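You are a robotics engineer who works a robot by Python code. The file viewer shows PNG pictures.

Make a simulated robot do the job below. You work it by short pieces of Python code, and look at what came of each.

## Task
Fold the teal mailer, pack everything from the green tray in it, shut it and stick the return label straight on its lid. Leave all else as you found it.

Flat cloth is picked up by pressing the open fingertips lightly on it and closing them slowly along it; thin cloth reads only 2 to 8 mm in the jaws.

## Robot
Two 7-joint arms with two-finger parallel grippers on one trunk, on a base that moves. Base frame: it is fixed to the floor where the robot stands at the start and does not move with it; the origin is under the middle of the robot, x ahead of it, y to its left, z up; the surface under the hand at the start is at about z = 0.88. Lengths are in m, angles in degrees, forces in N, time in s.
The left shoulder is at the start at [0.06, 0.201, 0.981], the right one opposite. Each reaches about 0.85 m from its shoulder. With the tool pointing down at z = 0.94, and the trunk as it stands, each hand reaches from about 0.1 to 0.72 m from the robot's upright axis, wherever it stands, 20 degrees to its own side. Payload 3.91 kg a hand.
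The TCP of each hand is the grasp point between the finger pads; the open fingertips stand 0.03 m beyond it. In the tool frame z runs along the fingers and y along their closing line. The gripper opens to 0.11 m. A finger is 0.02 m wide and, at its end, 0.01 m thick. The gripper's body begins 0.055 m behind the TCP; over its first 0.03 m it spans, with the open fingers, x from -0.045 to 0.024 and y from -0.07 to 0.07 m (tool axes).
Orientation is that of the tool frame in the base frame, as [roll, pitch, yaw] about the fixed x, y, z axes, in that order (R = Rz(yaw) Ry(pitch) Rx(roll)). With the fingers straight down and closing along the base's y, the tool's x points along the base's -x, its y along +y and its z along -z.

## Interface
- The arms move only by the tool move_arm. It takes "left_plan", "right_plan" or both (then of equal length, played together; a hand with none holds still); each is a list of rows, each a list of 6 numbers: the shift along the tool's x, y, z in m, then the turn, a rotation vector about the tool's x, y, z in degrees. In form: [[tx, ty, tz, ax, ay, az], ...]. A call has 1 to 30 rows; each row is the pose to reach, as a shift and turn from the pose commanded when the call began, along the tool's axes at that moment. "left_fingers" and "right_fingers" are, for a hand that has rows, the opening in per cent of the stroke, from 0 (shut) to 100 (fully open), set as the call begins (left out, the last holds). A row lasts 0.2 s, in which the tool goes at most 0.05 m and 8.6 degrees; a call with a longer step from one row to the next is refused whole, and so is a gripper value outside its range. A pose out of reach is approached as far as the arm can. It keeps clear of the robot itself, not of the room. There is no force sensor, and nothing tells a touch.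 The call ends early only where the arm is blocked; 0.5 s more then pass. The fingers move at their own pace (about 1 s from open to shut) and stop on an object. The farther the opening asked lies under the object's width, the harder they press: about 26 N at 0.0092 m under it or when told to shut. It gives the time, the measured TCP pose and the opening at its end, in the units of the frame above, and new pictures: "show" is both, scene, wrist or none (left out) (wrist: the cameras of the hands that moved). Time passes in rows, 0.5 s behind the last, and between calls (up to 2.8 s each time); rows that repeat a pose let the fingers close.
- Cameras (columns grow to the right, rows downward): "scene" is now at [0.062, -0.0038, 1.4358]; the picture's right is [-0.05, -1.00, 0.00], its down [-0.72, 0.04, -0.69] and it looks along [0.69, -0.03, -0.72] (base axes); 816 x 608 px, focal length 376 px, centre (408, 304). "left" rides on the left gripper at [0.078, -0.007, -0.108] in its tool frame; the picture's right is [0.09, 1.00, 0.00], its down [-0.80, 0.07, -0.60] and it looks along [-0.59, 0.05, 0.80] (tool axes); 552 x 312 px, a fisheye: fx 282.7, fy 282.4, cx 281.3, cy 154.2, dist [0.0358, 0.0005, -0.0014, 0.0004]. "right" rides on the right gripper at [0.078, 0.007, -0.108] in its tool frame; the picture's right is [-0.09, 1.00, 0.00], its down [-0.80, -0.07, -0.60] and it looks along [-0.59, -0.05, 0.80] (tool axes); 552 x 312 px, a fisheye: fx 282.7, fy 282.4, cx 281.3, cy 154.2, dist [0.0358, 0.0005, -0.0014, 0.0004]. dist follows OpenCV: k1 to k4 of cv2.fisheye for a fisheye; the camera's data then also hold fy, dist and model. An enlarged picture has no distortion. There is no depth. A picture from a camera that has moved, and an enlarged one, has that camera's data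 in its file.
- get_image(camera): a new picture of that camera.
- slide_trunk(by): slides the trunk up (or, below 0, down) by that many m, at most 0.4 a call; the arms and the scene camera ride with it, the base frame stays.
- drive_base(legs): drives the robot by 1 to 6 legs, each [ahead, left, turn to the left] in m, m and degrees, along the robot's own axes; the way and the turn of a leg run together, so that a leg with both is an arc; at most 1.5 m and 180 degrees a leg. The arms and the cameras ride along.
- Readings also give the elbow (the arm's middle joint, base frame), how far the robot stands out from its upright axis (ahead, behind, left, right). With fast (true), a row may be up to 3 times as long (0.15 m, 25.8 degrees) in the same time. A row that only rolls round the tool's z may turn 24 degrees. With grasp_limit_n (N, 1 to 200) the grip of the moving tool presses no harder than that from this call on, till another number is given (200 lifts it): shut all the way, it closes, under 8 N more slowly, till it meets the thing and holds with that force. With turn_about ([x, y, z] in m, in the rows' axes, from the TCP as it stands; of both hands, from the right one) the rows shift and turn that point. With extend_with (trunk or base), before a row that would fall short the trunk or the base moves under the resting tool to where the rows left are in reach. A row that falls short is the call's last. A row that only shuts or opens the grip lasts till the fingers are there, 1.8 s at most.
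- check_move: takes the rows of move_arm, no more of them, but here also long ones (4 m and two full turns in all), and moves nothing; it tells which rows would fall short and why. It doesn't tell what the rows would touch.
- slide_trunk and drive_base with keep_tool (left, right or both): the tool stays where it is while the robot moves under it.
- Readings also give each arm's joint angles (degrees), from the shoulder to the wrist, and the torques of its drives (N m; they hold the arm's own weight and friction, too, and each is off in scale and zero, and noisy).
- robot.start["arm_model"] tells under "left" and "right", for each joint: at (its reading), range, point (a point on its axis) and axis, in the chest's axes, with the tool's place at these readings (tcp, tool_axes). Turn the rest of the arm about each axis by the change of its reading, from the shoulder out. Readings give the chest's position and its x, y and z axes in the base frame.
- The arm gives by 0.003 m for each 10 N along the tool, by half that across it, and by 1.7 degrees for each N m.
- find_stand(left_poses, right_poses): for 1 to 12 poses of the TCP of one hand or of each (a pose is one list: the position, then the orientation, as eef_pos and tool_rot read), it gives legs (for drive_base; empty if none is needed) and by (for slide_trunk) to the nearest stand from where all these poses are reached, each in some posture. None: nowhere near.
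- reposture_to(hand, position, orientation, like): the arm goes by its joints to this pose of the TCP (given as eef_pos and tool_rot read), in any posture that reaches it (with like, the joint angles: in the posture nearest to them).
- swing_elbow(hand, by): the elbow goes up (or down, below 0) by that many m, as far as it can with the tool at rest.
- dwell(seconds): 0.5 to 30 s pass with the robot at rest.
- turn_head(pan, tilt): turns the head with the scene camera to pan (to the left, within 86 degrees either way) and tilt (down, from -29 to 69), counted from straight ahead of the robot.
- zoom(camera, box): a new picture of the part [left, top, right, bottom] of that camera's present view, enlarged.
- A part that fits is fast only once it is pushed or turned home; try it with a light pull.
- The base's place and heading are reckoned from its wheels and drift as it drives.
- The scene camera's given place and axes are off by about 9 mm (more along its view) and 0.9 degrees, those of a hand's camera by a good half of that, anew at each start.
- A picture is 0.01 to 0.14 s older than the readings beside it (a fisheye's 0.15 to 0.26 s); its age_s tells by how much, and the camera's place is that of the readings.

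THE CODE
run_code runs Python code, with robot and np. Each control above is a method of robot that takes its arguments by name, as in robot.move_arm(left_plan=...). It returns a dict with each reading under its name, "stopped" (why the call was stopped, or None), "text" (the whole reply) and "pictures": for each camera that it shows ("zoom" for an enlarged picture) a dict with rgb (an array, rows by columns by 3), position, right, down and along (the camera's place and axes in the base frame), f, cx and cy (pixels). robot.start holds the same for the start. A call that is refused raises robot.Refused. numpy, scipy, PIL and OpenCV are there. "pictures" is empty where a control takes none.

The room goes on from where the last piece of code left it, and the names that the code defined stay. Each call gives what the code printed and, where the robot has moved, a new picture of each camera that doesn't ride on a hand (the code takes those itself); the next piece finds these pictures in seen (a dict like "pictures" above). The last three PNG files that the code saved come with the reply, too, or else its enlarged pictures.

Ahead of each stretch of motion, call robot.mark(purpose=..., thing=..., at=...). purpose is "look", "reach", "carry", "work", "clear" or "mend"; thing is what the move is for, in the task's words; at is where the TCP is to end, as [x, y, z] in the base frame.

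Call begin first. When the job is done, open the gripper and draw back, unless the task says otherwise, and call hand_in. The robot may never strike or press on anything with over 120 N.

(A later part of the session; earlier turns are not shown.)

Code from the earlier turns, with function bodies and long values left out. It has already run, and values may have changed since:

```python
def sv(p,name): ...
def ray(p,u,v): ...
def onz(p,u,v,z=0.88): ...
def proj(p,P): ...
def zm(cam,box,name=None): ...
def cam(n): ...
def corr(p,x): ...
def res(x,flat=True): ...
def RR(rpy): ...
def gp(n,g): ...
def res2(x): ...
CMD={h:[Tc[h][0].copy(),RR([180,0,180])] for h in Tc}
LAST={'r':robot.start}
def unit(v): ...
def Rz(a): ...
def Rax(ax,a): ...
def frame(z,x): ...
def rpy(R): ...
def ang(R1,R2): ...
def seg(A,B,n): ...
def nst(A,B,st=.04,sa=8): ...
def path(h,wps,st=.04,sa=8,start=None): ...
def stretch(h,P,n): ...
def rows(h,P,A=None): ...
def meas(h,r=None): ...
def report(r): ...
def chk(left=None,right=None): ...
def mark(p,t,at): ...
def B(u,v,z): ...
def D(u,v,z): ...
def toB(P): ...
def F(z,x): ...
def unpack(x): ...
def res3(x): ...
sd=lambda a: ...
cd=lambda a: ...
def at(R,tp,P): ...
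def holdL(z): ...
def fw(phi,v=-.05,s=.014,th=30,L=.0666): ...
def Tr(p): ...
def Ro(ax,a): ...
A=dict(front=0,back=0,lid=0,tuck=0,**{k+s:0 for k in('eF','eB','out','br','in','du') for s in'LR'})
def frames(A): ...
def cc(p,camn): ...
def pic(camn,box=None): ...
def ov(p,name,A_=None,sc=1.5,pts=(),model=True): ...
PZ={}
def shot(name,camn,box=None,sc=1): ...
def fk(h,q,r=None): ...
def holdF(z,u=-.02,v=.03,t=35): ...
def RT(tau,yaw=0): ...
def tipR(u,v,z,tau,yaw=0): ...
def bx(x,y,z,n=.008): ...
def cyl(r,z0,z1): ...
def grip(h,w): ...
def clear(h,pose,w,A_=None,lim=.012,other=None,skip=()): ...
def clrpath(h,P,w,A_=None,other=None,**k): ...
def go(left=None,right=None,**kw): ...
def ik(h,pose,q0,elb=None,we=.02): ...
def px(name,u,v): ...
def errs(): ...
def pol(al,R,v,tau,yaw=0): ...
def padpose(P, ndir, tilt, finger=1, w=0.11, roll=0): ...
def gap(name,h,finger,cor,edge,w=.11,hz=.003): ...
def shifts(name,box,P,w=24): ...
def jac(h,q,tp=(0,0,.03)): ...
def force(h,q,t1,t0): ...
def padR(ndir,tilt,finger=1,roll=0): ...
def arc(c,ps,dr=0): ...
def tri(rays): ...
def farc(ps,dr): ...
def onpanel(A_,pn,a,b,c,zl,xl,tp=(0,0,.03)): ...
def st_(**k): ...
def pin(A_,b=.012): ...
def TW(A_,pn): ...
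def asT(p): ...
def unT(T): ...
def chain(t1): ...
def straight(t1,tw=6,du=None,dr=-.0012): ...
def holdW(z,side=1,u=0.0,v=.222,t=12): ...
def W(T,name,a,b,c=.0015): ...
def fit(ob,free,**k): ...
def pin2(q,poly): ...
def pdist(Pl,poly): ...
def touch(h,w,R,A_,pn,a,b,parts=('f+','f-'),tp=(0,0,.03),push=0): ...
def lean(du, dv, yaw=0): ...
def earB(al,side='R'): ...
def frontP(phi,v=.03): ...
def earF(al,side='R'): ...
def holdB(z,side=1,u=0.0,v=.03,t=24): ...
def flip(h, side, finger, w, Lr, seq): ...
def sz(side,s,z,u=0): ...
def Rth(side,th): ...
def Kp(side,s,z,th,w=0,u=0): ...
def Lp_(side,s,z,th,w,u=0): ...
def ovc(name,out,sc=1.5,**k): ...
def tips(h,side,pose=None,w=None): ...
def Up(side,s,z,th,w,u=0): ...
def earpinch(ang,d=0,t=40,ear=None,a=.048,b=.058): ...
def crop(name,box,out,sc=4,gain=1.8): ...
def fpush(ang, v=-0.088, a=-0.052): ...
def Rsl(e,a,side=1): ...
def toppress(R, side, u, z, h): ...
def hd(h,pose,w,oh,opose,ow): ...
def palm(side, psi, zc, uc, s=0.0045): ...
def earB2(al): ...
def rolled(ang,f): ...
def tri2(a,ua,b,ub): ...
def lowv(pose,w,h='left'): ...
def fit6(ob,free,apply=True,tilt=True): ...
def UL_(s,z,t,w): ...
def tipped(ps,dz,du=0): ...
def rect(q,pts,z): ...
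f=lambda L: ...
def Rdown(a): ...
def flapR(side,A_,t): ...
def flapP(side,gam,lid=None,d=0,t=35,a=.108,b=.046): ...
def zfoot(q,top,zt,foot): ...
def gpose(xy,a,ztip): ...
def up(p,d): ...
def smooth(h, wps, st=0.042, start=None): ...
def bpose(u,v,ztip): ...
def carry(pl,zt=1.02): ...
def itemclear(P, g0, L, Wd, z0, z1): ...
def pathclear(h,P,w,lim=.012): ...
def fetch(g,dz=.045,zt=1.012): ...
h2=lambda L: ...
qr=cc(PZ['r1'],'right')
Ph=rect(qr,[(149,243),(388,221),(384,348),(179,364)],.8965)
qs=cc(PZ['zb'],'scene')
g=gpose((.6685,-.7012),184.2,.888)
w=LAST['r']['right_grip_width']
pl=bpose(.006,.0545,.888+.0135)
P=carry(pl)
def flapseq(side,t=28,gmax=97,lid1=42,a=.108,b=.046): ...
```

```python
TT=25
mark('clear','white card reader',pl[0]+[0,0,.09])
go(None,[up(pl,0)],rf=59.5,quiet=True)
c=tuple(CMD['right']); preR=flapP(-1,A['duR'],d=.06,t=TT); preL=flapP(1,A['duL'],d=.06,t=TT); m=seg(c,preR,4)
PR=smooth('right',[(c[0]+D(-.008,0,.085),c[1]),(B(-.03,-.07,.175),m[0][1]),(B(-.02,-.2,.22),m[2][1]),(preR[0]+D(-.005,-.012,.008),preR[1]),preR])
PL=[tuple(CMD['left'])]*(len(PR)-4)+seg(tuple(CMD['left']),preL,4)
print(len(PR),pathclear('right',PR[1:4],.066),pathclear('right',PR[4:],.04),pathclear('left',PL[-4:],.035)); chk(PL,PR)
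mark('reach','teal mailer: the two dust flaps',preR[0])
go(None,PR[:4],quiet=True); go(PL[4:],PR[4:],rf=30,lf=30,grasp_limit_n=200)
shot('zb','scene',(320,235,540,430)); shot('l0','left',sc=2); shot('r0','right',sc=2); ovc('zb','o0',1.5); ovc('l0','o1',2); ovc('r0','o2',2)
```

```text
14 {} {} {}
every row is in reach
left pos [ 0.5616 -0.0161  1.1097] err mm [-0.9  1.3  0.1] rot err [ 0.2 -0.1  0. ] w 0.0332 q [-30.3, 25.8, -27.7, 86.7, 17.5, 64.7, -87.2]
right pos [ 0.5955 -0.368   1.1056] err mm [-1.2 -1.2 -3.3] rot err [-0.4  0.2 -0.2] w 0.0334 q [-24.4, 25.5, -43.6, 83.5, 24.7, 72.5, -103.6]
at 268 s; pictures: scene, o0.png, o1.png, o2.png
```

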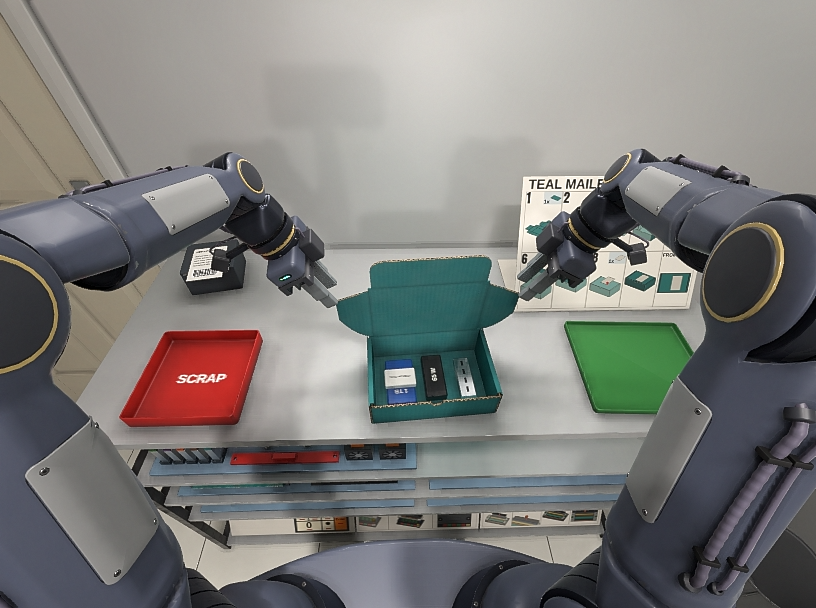

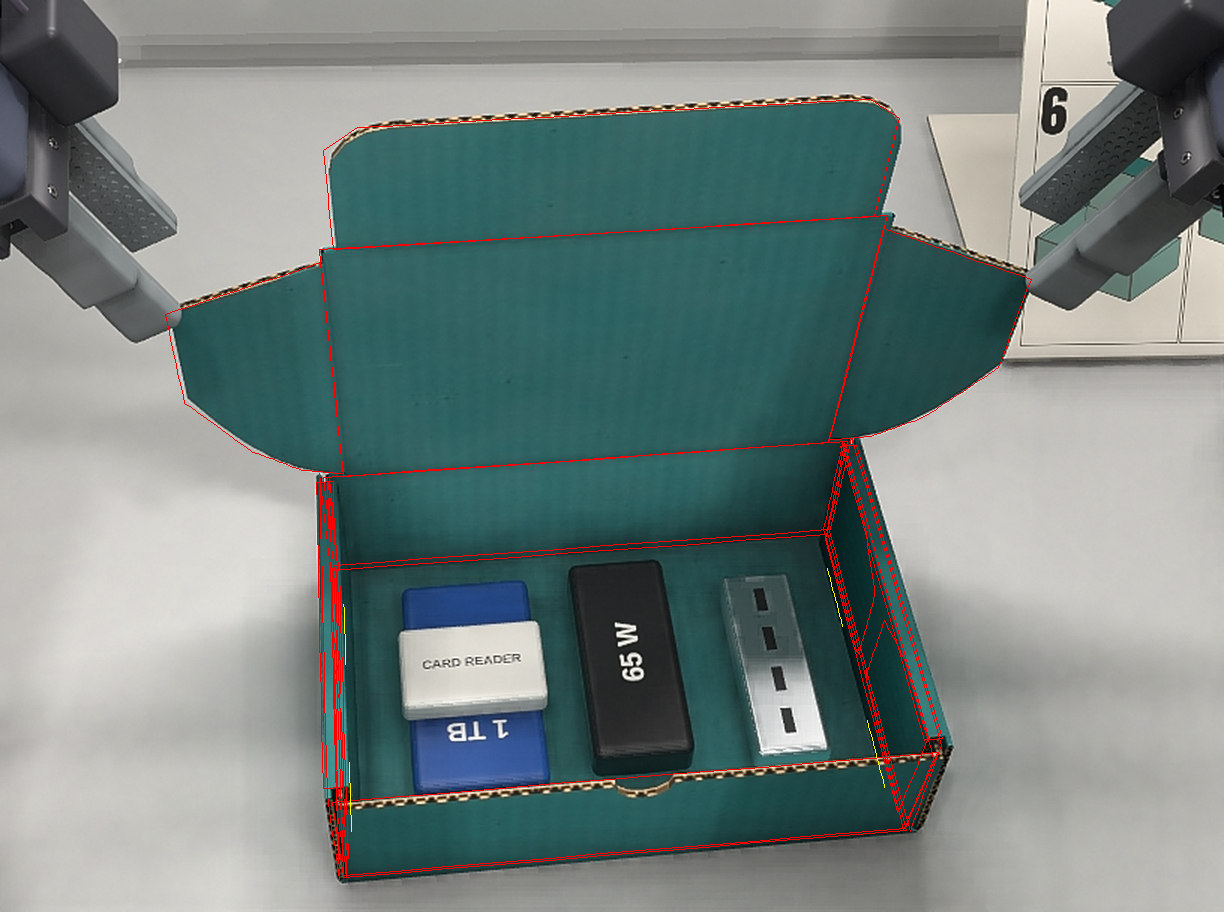

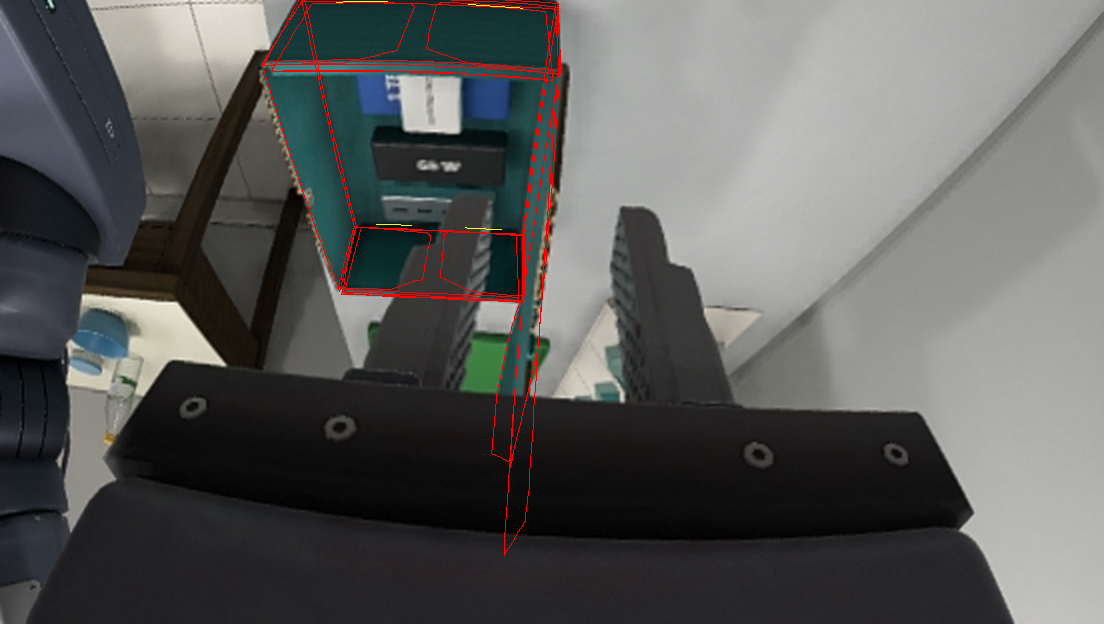

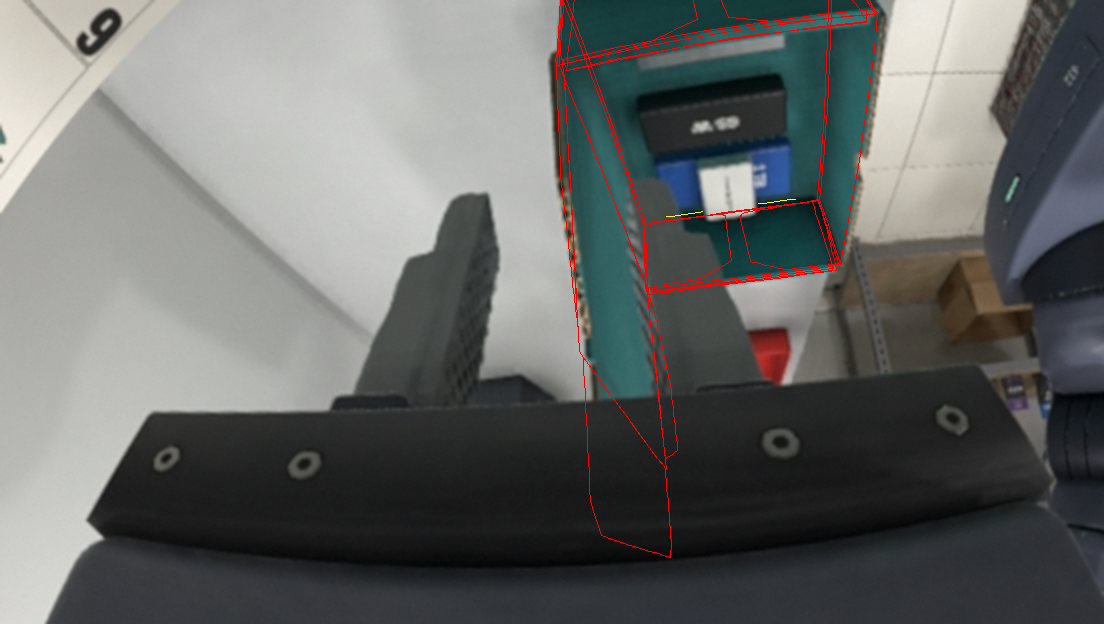

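```python
fit6([('zb','front',0,-.1134,911/1.5,832/1.5,-1),('zb','front',0,.1134,347/1.5,880/1.5,-1),('zb','front',-.0666,.1134,339/1.5,806/1.5),('zb','front',-.0666,-.1134,944/1.5,754/1.5),('zb','outL',-.075,.0685,331/1.5,800/1.5),('zb','outR',-.075,-.0685,950/1.5,748/1.5),('zb','back',.0666,None,600/1.5,459/1.5,1),('zb','lid',.144,None,600/1.5,235/1.5,1),('zb','tuck',.06,None,600/1.5,112/1.5),('zb','duR',.1175,-.059,1030/1.5,279/1.5),('zb','duL',.063,.059,188/1.5,400/1.5),
('l0','duL',.063,.059,566,65),('l0','duL',.1175,.059,556,190),('l0','duL',.137,0,534,340),('r0','duR',.063,-.059,555,55),('r0','duR',.1175,-.059,562,190),('r0','duR',.137,0,587,338),('l0','outL',-.075,.0685,264,67),('r0','outR',-.075,-.0685,876,10)],['front','back','lid','duL','duR','tuck'],tilt=False)
```

```text
shift mm,yaw,roll [-0.1 -1.2  0.3  0. ] {'front': 87.4, 'back': 90.6, 'lid': 3.4, 'duL': 0.3, 'duR': 12.7, 'tuck': -2.4} res [-0.2  0.9  0.1  1.9 -1.   0.2 -0.7 -0.  -1.4 -1.1 -0.4 -1.8 -1.1 -1.1 -0.   1.5  0.2 -0.9 -0.3 -0.5  2.2  0.2 -2.3  0.3 -3.5 -0.2  0.1 -0.5 -4.8 -2.7 -2.
 -0.9 -0.8 -0.6 -0.7]
{'c': array([ 0.5244, -0.2013,  0.8797]), 'yaw': 7.772705314108743}
at 268 s; pictures: none, as the robot has not moved
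```

```python
IL=[flapP(1,A['duL'],d=d,t=TT) for d in(.035,.012,0)]; IR=[flapP(-1,A['duR'],d=d,t=TT) for d in(.035,.012,0)]
SL,_=flapseq(1,TT,gmax=98); SR,_=flapseq(-1,TT,gmax=98)
for k in(3,7,11): print(clear('left',SL[k],.007,A_=st_(duL=(k+1)*98/12),other=('right',SR[k],.007)),clear('right',SR[k],.007,A_=st_(duR=12.7+(k+1)*85.3/12)))
mark('reach','teal mailer: the two dust flaps',IR[-1][0])
go(IL,IR,quiet=True)
mark('work','teal mailer: fold both dust flaps in',SR[-1][0])
go(IL[-1:]+SL,IR[-1:]+SR,lf=6.4,rf=6.4)
A.update(duL=94,duR=94)
shot('zb','scene',(320,235,540,430)); shot('l0','left',sc=2); shot('r0','right',sc=2); ovc('l0','o1',2); ovc('r0','o2',2)
```

```text
{'f+:duL': 2, 'f-:duL': 2} {'f+:duR': 2, 'f-:duR': 2}
{'f+:duL': 2, 'f-:duL': 2} {'f+:duR': 2, 'f-:duR': 2}
{'f+:duL': 2, 'f-:duL': 2} {'f+:duR': 2, 'f-:duR': 2}
left pos [ 0.5296 -0.0981  1.0534] err mm [-2.6  2.6  1. ] rot err [-0.2  0.1  0.1] w 0.0067 q [-79.6, 43.7, -60.6, 106.2, 3.8, 34.4, 35.1]
right pos [ 0.5591 -0.2954  1.0502] err mm [ 0.2  0.7 -2.2] rot err [-0.5  0.1  0.1] w 0.0068 q [-74.3, 41.1, -80.0, 114.3, 33.6, 30.3, -16.8]
at 274 s; pictures: scene, r0.png, o1.png, o2.png
```

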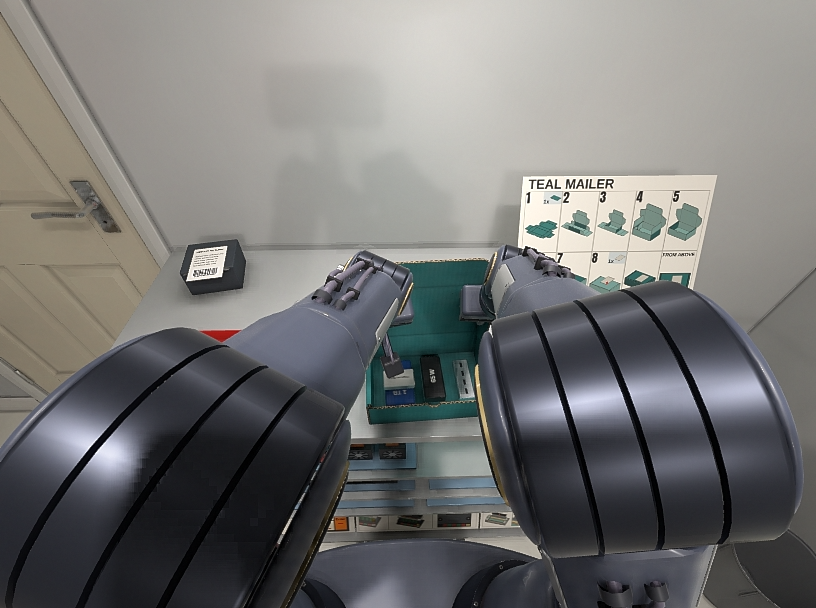

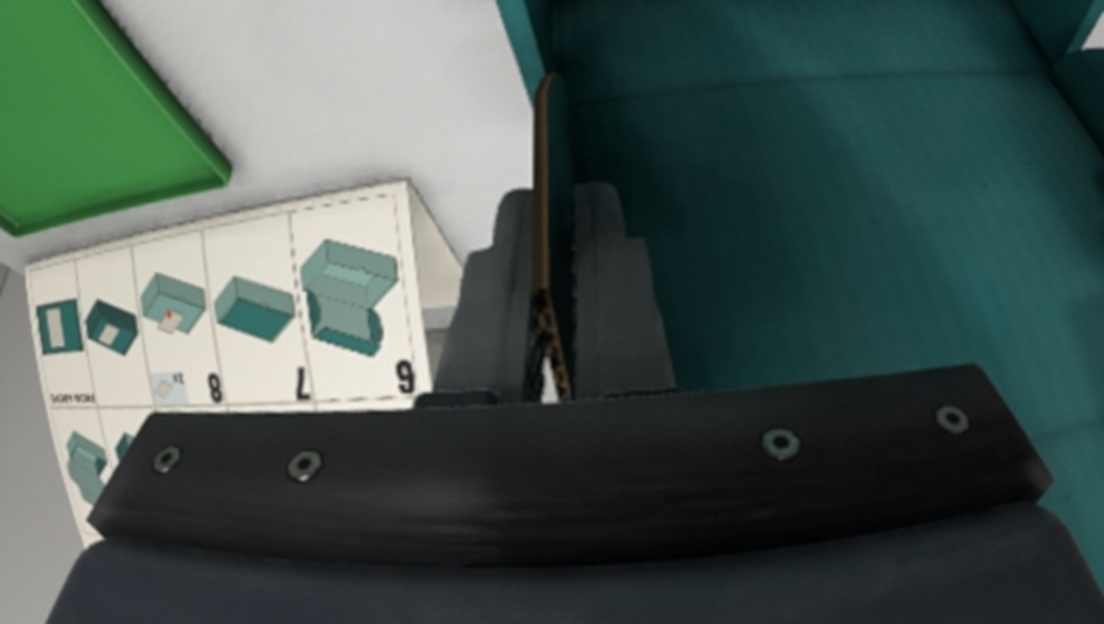

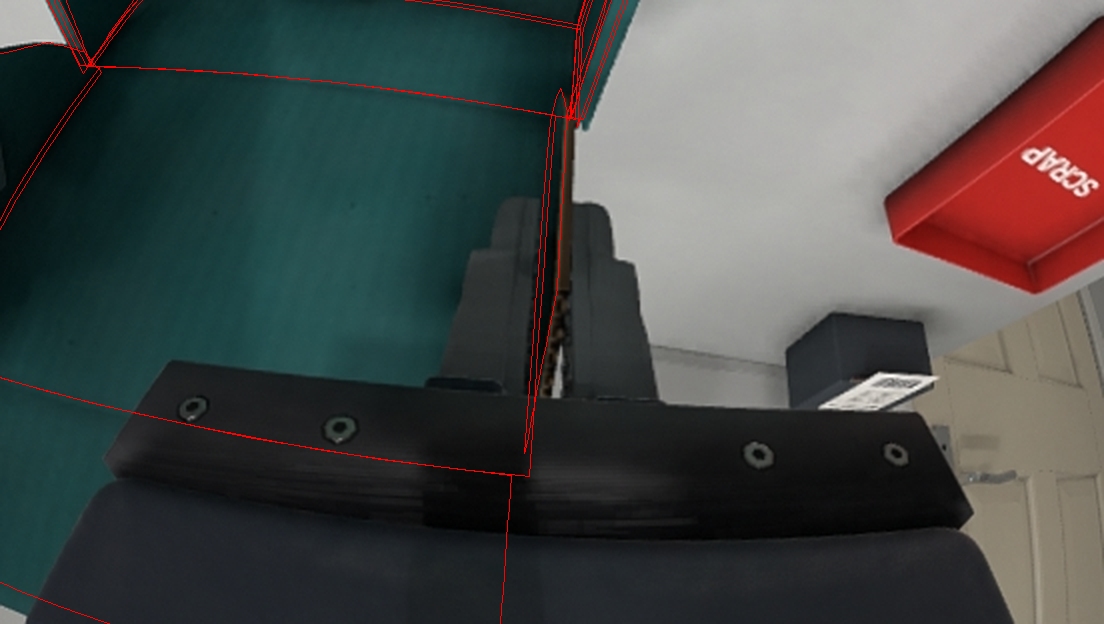

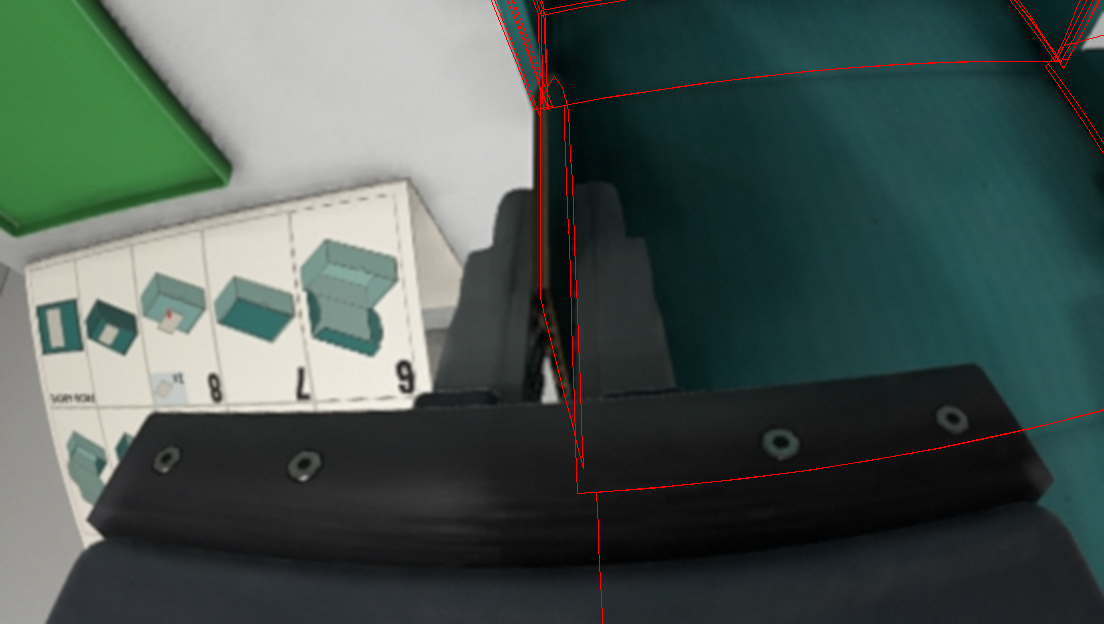

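```python
l0_=A['lid']; l1_=47.5
def leanP(side,f,d=0,g=98): return flapP(side,g,lid=l0_+(l1_-l0_)*f,t=TT-5*f,d=d)
fs=[.1,.24,.38,.52,.66,.8,.92,1]
PL=[leanP(1,f,g=99) for f in fs]; PR=[leanP(-1,f) for f in fs]
print(clear('left',PL[-1],.007,A_=st_(lid=l1_,duL=99),other=('right',PR[-1],.007)),clear('right',PR[-1],.007,A_=st_(lid=l1_,duR=98))); chk(PL,PR)
mark('work','teal mailer: lean the lid so the dust flaps go inside',PR[-1][0])
go(PL,PR)
A['lid']=l1_
shot('zb','scene',(320,235,540,430)); shot('l0','left',sc=2); shot('r0','right',sc=2); ovc('l0','o1',2); ovc('r0','o2',2)
```

```text
{'f+:duL': 2, 'f-:duL': 2} {'f+:duR': 2, 'f-:duR': 2}
every row is in reach
left pos [ 0.4712 -0.1098  0.9881] err mm [-3.9 -0.5  2. ] rot err [-0.   0.3 -0.3] w 0.0065 q [-21.2, 52.3, 29.3, 135.0, -124.3, 91.6, 155.5]
right pos [ 0.5    -0.3034  0.984 ] err mm [-1.6  0.5 -2. ] rot err [-0.1  0.3 -0.1] w 0.0063 q [-40.0, 39.6, -34.4, 149.7, 11.3, -67.4, 7.8]
at 278 s; pictures: scene, r0.png, o1.png, o2.png
```

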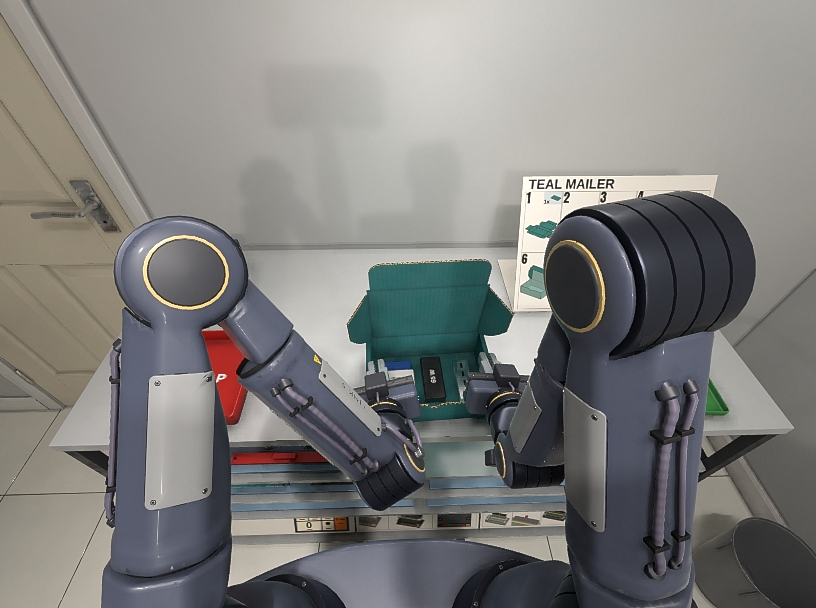

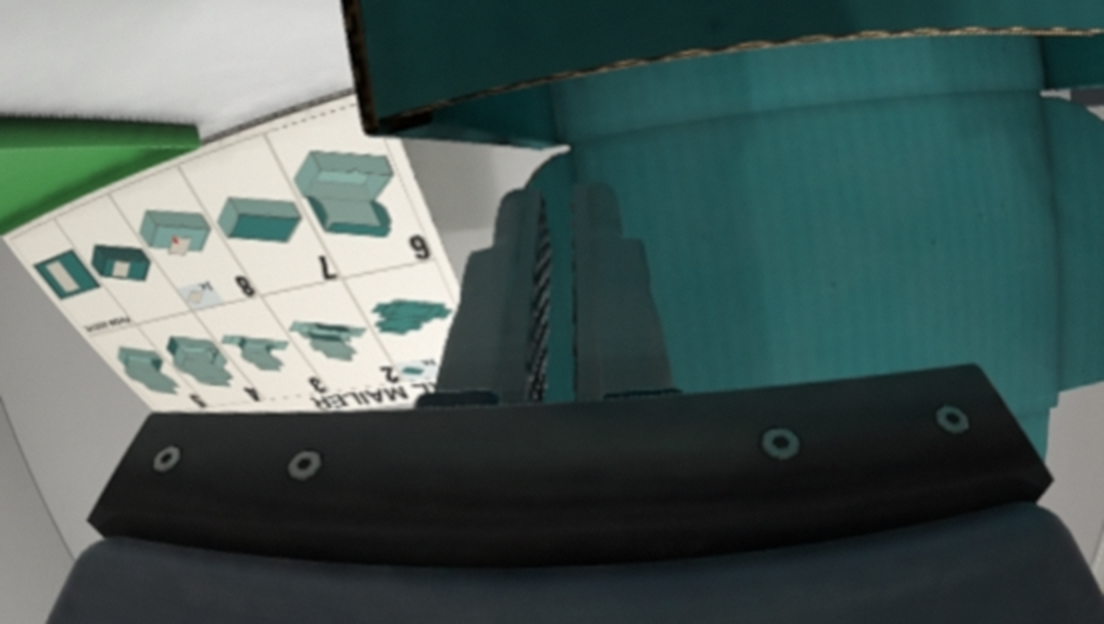

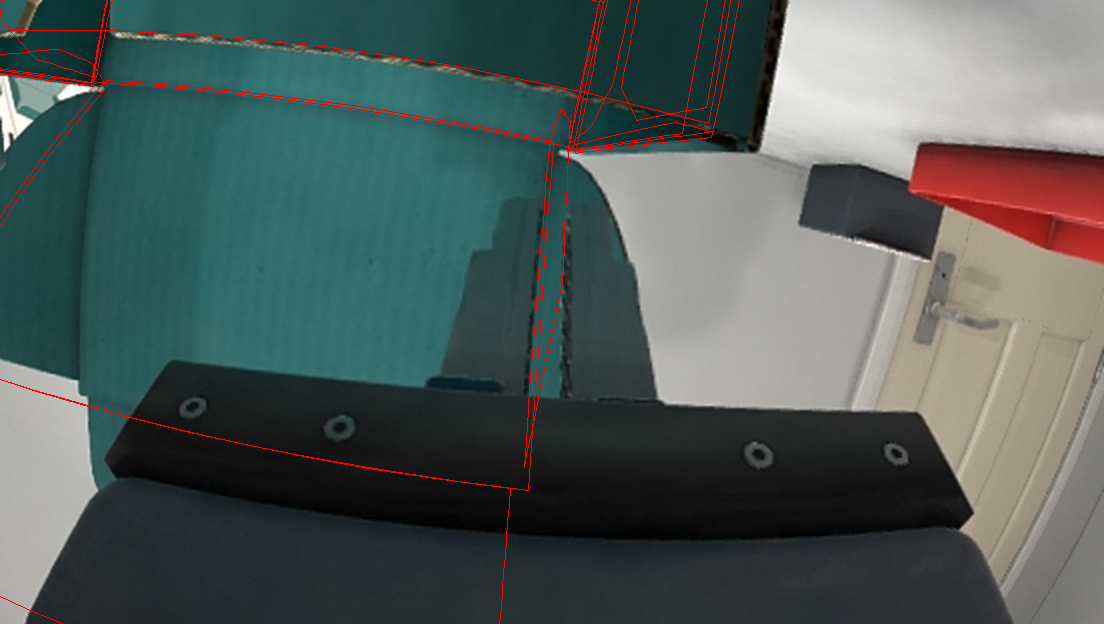

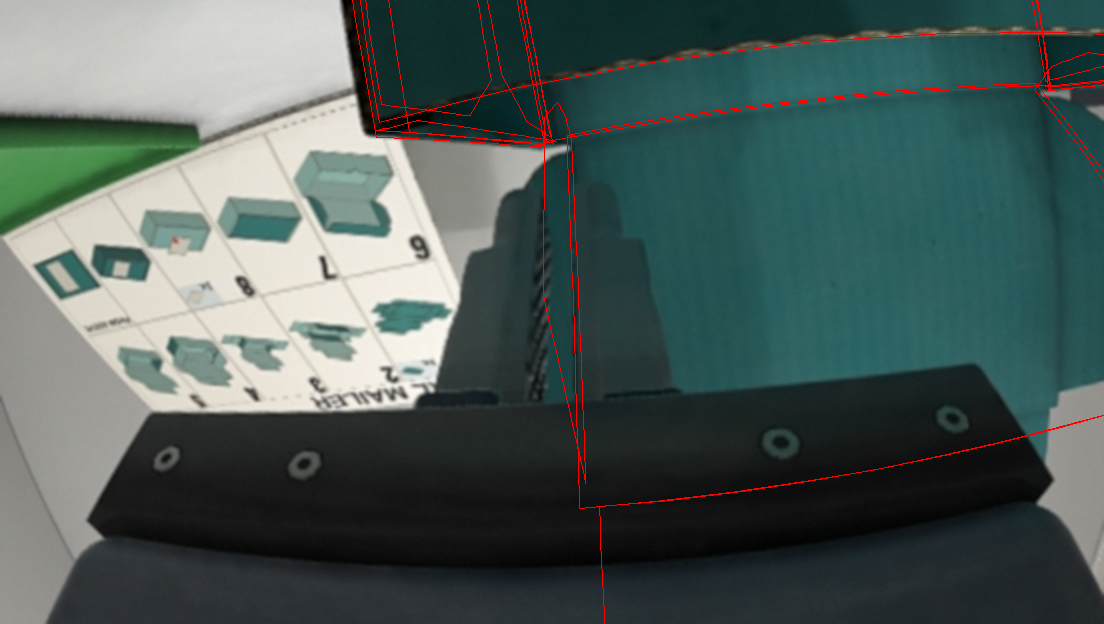

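```python
A.update(lid=5,duL=50,duR=50)
shot('zb','scene',(320,235,540,430)); ovc('zb','o1',1.5)
for h in('left','right'): print(h,[j['range'] for j in robot.start['arm_model'][h]['joints']] if 'joints' in robot.start['arm_model'][h] else str(robot.start['arm_model'][h])[:700])
```

```text
left {'at': [-8.63, 19.2, -0.7, 61.29, -20.06, 101.63, 4.24], 'range': [[-129.0, 129.0], [-84.0, 118.0], [-147.0, 147.0], [2.0, 152.0], [-164.0, 164.0], [-115.0, 115.0], [-172.0, 172.0]], 'point': [[0.0585, 0.1459, -0.1508], [0.0583, 0.201, 0.0004], [0.0911, 0.2291, 0.0921], [0.1676, 0.2947, 0.3062], [0.2651, 0.2875, 0.3266], [0.4722, 0.2721, 0.3699], [0.4724, 0.2721, 0.2999]], 'axis': [[-0.0017, 0.3425, 0.9395], [0.1506, 0.9289, -0.3384], [-0.3235, -0.2771, -0.9047], [0.1392, 0.9318, -0.3352], [-0.9763, 0.0724, -0.2041], [0.0739, 0.9973, 0.0006], [-0.0026, -0.0004, 1.0]], 'slides': [False, False, False, False, False, False, False], 'tcp': [0.4727, 0.2722, 0.1649], 'tool_axes': [[-1.0, -0.0001, -
right {'at': [-37.76, 21.9, -10.75, 76.31, -13.75, 91.52, 28.19], 'range': [[-129.0, 129.0], [-84.0, 118.0], [-147.0, 147.0], [2.0, 152.0], [-164.0, 164.0], [-115.0, 115.0], [-172.0, 172.0]], 'point': [[0.0585, -0.1466, -0.1509], [0.0583, -0.2018, 0.0002], [0.088, -0.2123, 0.0966], [0.1574, -0.237, 0.3215], [0.2453, -0.1898, 0.3244], [0.4322, -0.0896, 0.3305], [0.4324, -0.0896, 0.2605]], 'axis': [[0.0017, 0.3433, -0.9392], [-0.6128, 0.7426, 0.2703], [0.2932, -0.104, 0.9504], [-0.4651, 0.853, 0.2368], [0.881, 0.4723, 0.0289], [-0.4725, 0.8813, -0.0007], [0.0025, 0.0006, -1.0]], 'slides': [False, False, False, False, False, False, False], 'tcp': [0.4327, -0.0895, 0.1255], 'tool_axes': [[-1.0, -0.000
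at 278 s; pictures: zb.png, o1.png
```

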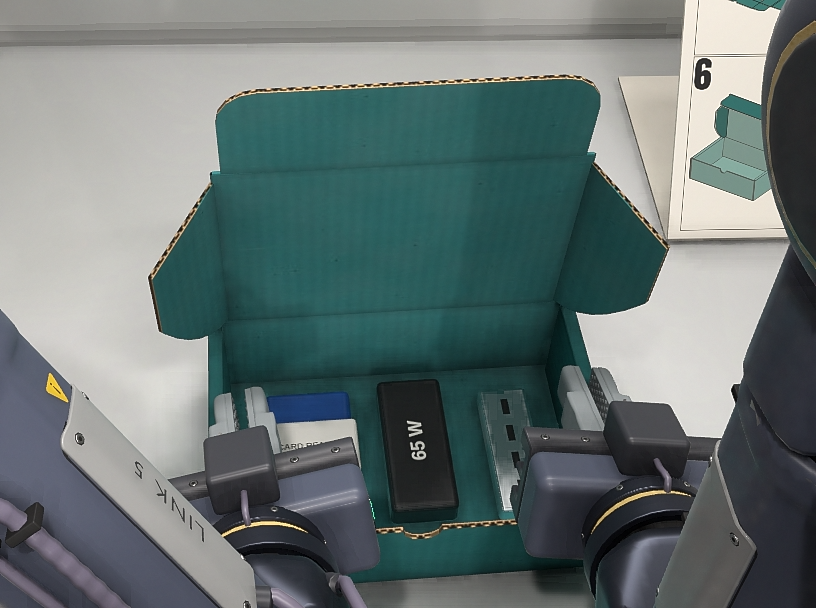

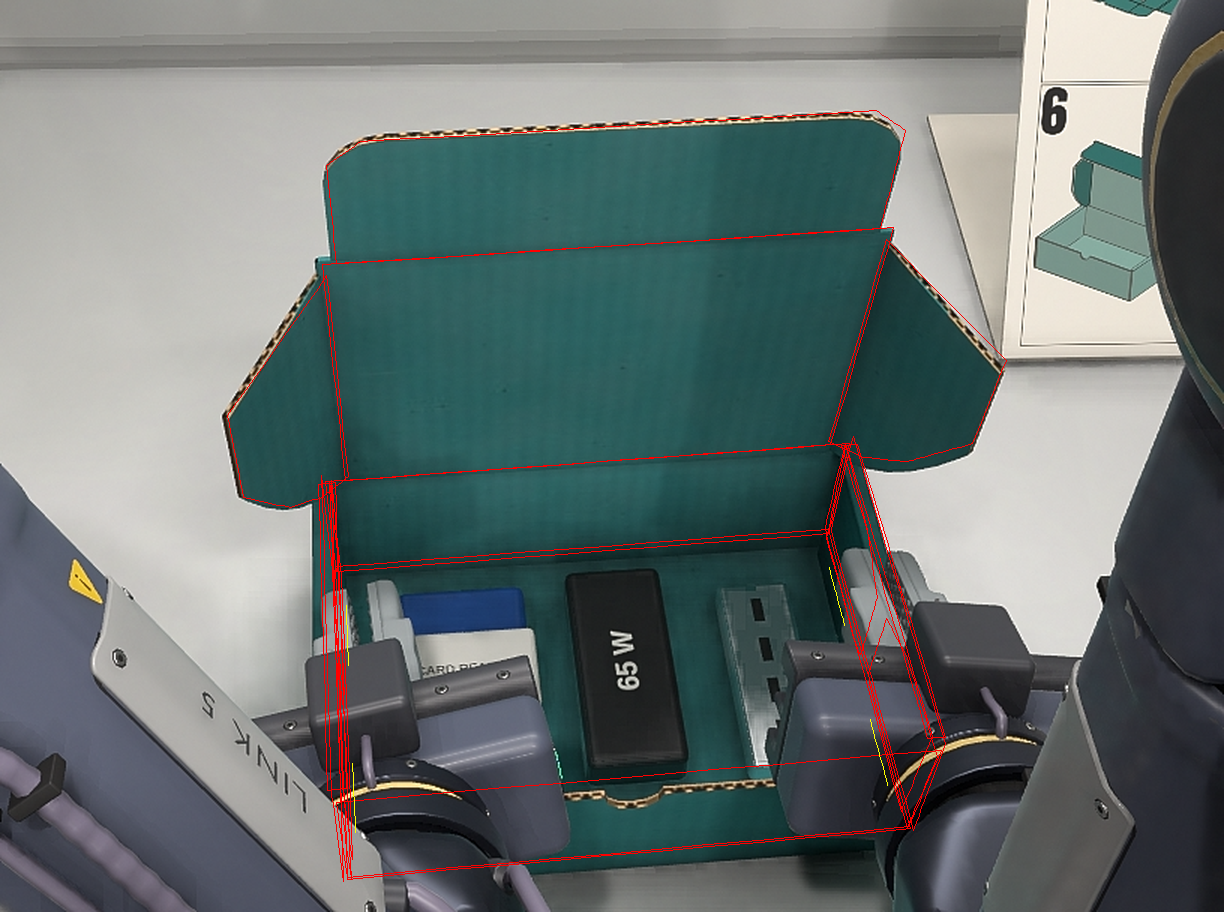

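```python
fit6([('zb','front',-.0666,None,470,524),('zb','front',0,None,450,576,-1),('zb','back',.0666,None,400,311,1),('zb','base',.0735,None,400,373,1),('zb','lid',.144,None,400,164,1),('zb','tuck',.06,None,400,84),('zb','duR',.1175,-.059,667,248),('zb','duL',.1175,.059,151,278),('zb','duL',.063,.059,159,330),('zb','duR',.063,-.059,648,300),('zb','lid',.144,.105,211,173),('zb','lid',.144,-.105,595,154),
('l0','outL',-.075,.0685,756,150),('r0','outR',-.075,-.0685,371,133),('l0','lid',0,.105,560,151),('r0','lid',0,-.105,569,146),('l0','lid',.144,-.105,79,393),('r0','lid',.144,.105,1058,405)],['front','back','lid','duL','duR','tuck'],tilt=False)
l0_=A['lid']; TT=20
def retake(h,side):
    s='L' if side>0 else 'R'; c=tuple(CMD[h]); pre=flapP(side,A['du'+s],d=.055,t=TT); m=seg(c,pre,5)
    return smooth(h,[(c[0]+D(-.012,0,.035),m[0][1]),(B(-.035,side*.135,.2),m[2][1]),(pre[0]+D(-.008,side*.004,.012),pre[1]),pre])
PL=retake('left',1); PR=retake('right',-1)
print(len(PL),len(PR),pathclear('left',PL,.03),pathclear('right',PR,.03))
FL=[flapP(1,g,t=TT) for g in(A['duL'],70,93)]+[flapP(1,93,lid=l,t=TT) for l in(20,33,46)]; FR=[flapP(-1,g,t=TT) for g in(A['duR'],70,93)]+[flapP(-1,93,lid=l,t=TT) for l in(20,33,46)]
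print(robot.check_move(left_plan=rows('left',PL+FL))['text'][:500]); print(robot.check_move(right_plan=rows('right',PR+FR))['text'][:500])
q=np.array(LAST['r']['left_joint angles'])
for p_ in PL[1::2]+FL: q,e,J=ik('left',p_,q); print(np.round(q),round(float(e),4))
```

```text
shift mm,yaw,roll [-5.2  2.5 -1.   0. ] {'front': 87.8, 'back': 89.1, 'lid': 6.1, 'duL': 53.0, 'duR': 51.0, 'tuck': -2.8} res [ 0.  -1.1 -0.2  0.7 -1.6 -0.   1.  -0.9 -1.3 -0.1  0.4  1.6 -0.7  1.1 -0.   0.9 -1.1  0.4 -0.9 -0.6  0.4 -0.2 -1.  -2.6  0.8 -3.6 -0.3 -2.1 -1.7 -3.1]
{'c': array([ 0.5192, -0.1988,  0.8797]), 'yaw': 6.747556143394755}
9 9 {} {}
every row is in reach
every row is in reach
[ -14.   34.   36.  137. -116.   70.  134.] 0.0
[ -3.  16.  39. 133. -97.  43. 100.] 0.0
[ 13.  12.  49. 123. -62.  38.  50.] 0.0
[ 21.  19.  57. 109. -45.  52.  20.] 0.0
[ 15.  30.  50. 108. -55.  49.  24.] 0.0
[  6.  29.  44. 109. -61.  51.  49.] 0.0
[ -5.  32.  38. 106. -64.  60.  79.] 0.0
[ -9.  30.  36. 120. -87.  56. 104.] 0.0
[ -13.   36.   35.  131. -109.   66.  129.] 0.0
[ -18.   48.   29.  137. -127.   85.  148.] 0.0
at 278 s; pictures: scene
```

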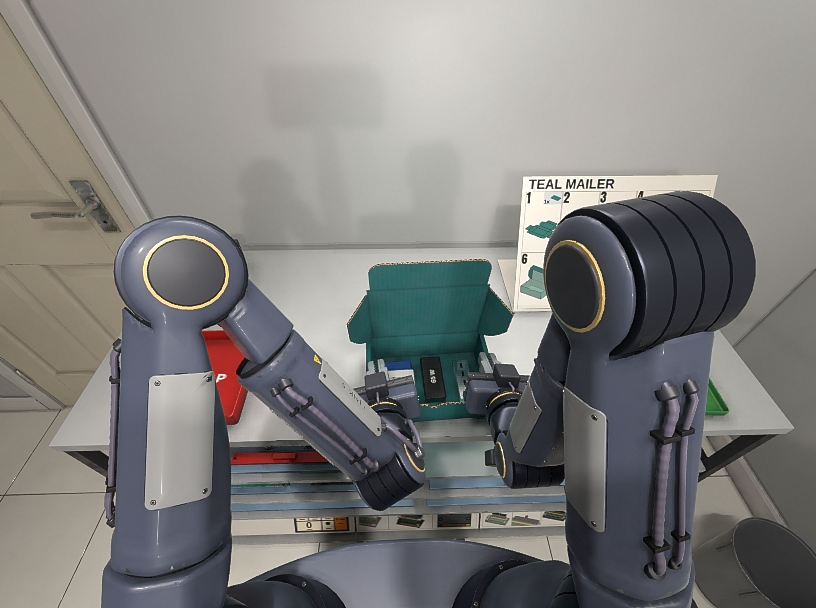

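```python
mark('mend','teal mailer: take the dust flaps again after they slipped',PR[-1][0])
go(PL,PR,lf=28,rf=28)
shot('zb','scene',(320,235,540,430)); shot('l0','left',sc=2); shot('r0','right',sc=2); ovc('zb','o0',1.5); ovc('l0','o1',2); ovc('r0','o2',2)
```

```text
left pos [ 0.5089 -0.0544  1.1038] err mm [-3.4  0.2  1.7] rot err [ 0.1  0.1 -0.1] w 0.0303 q [12.8, 18.5, 46.5, 107.2, -40.2, 51.4, 14.0]
right pos [ 0.5475 -0.3412  1.1   ] err mm [-0.2  1.  -2.3] rot err [-0.3  0.4  0.2] w 0.03 q [54.1, 16.0, 67.9, 105.6, -31.0, 52.8, -18.7]
at 283 s; pictures: scene, o0.png, o1.png, o2.png
```

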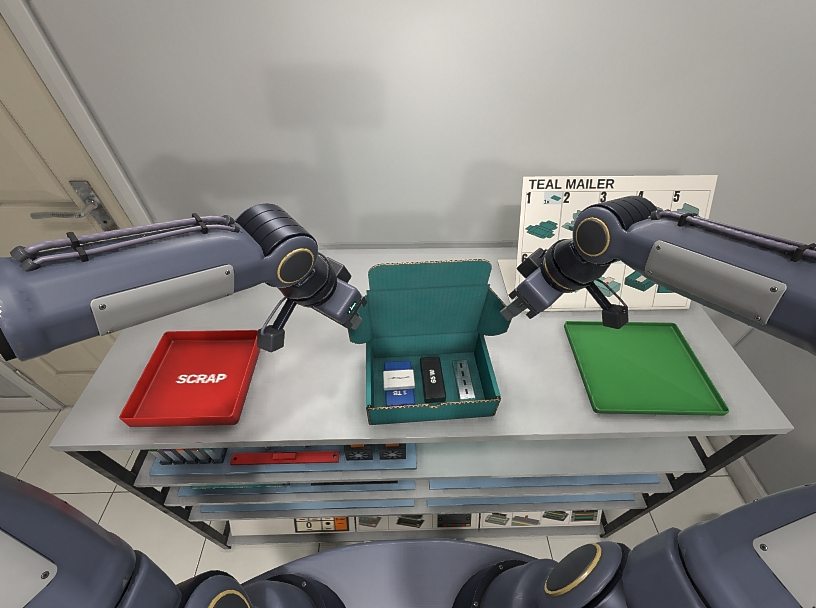

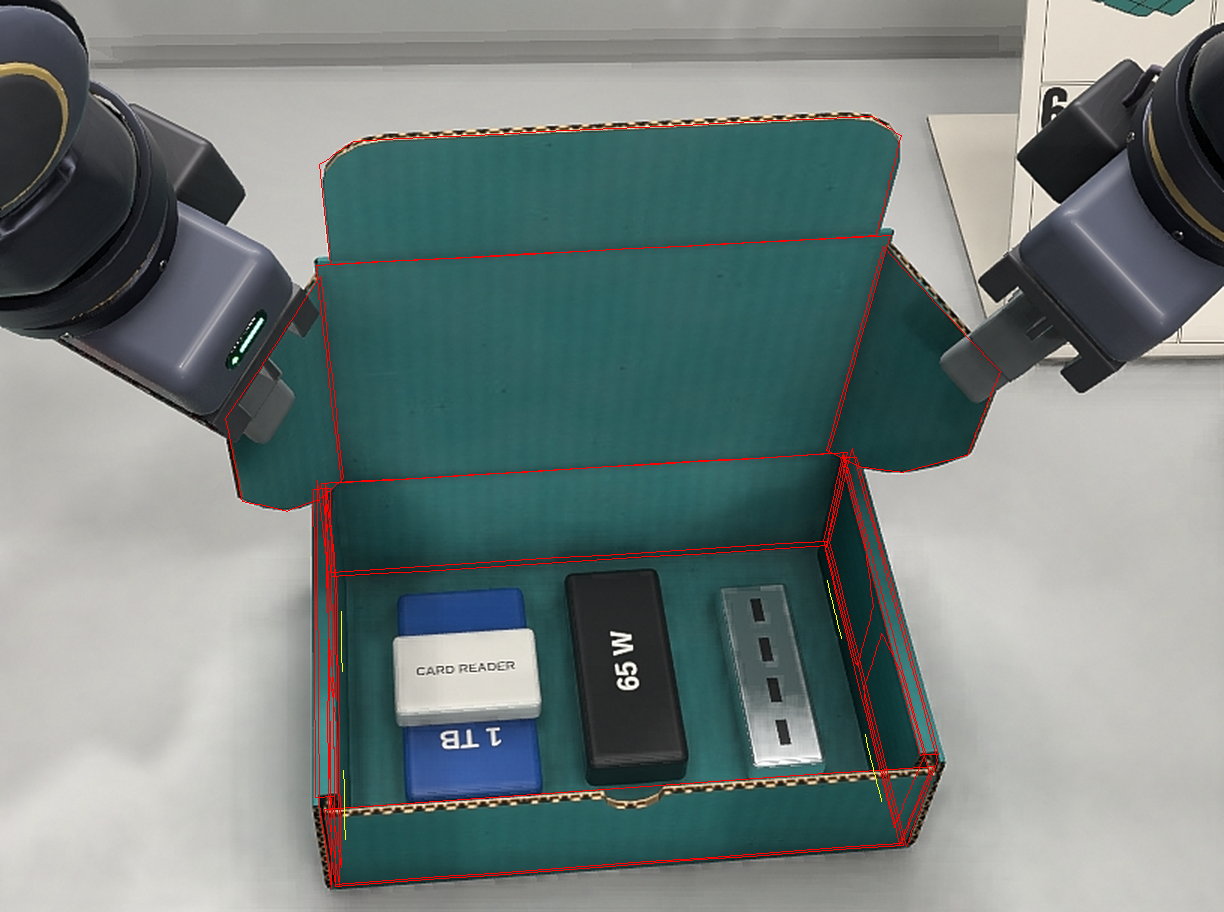

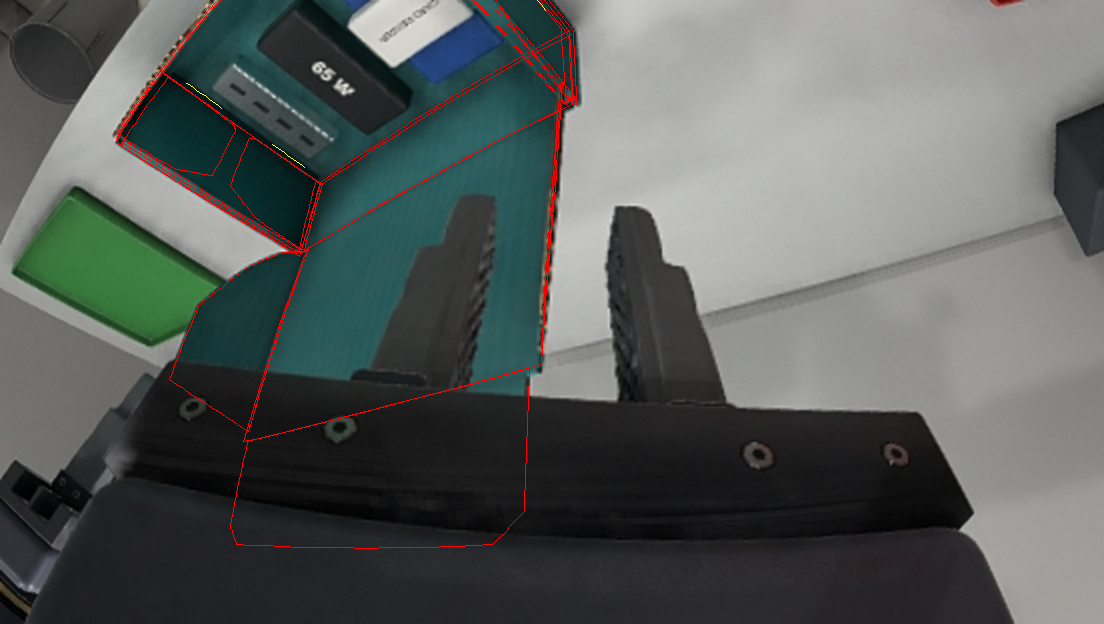

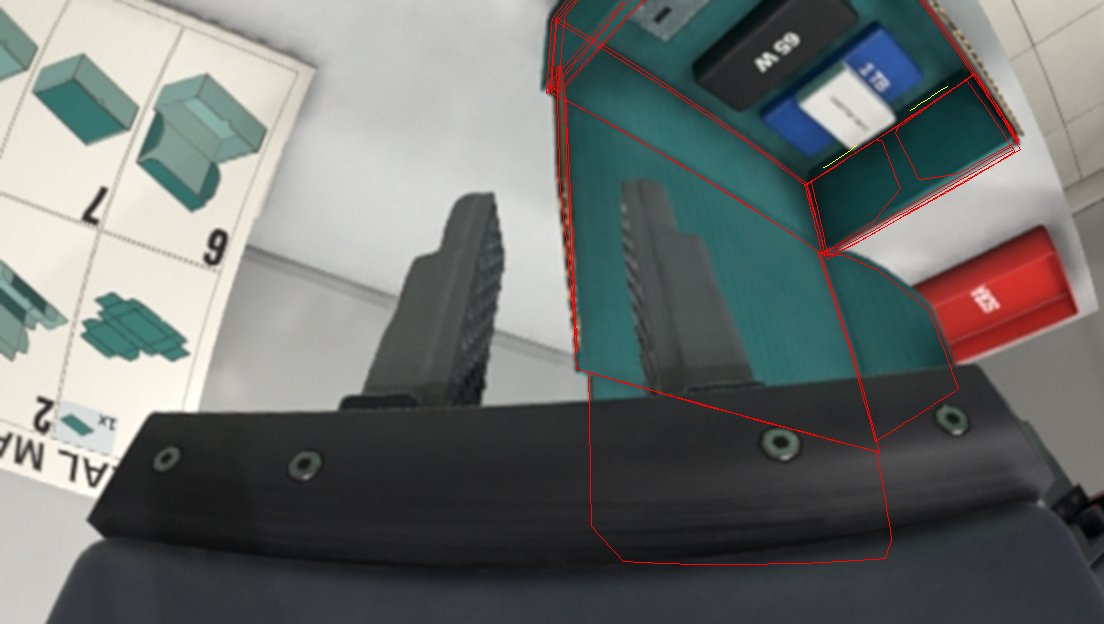

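```python
CMD['left'][0]=CMD['left'][0]+np.array([-.0032,.0007,.0016]); CMD['right'][0]=CMD['right'][0]+np.array([-.0006,.0007,-.0022])
kw=dict(t=TT,a=.102,b=.045)
IL=[flapP(1,A['duL'],d=d,**kw) for d in(.035,.012,0)]; IR=[flapP(-1,A['duR'],d=d,**kw) for d in(.035,.012,0)]
SL=[flapP(1,A['duL']+(93-A['duL'])*k/6,**kw) for k in range(7)]; SR=[flapP(-1,A['duR']+(93-A['duR'])*k/6,**kw) for k in range(7)]
print(clear('left',SL[-1],.003,A_=st_(duL=93)),clear('left',IL[-1],.03))
mark('reach','teal mailer: the two dust flaps',IR[-1][0])
go(IL,IR,quiet=True)
mark('work','teal mailer: fold both dust flaps in',SR[-1][0])
go(SL,SR,lf=6.4,rf=6.4,quiet=True)
go(SL[-1:],SR[-1:],lf=0,rf=0)
A.update(duL=93,duR=93)
shot('zb','scene',(320,235,540,430)); shot('l0','left',sc=2); shot('r0','right',sc=2); ovc('zb','o0',1.5); ovc('l0','o1',2); ovc('r0','o2',2)
```

```text
{'f+:duL': 0, 'f-:duL': 0} {}
left pos [ 0.5299 -0.0934  1.0458] err mm [0.8 0.8 0.5] rot err [-0.2  0.3 -0.1] w 0.0025 q [-12.3, 30.3, 27.7, 105.9, -59.6, 54.6, 75.7]
right pos [ 0.5526 -0.2981  1.0445] err mm [-0.6  0.  -0.8] rot err [-0.1 -0.  -0.3] w 0.0024 q [19.3, 19.3, 40.4, 113.7, -57.9, 46.4, 54.4]
at 287 s; pictures: scene, o0.png, o1.png, o2.png
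```

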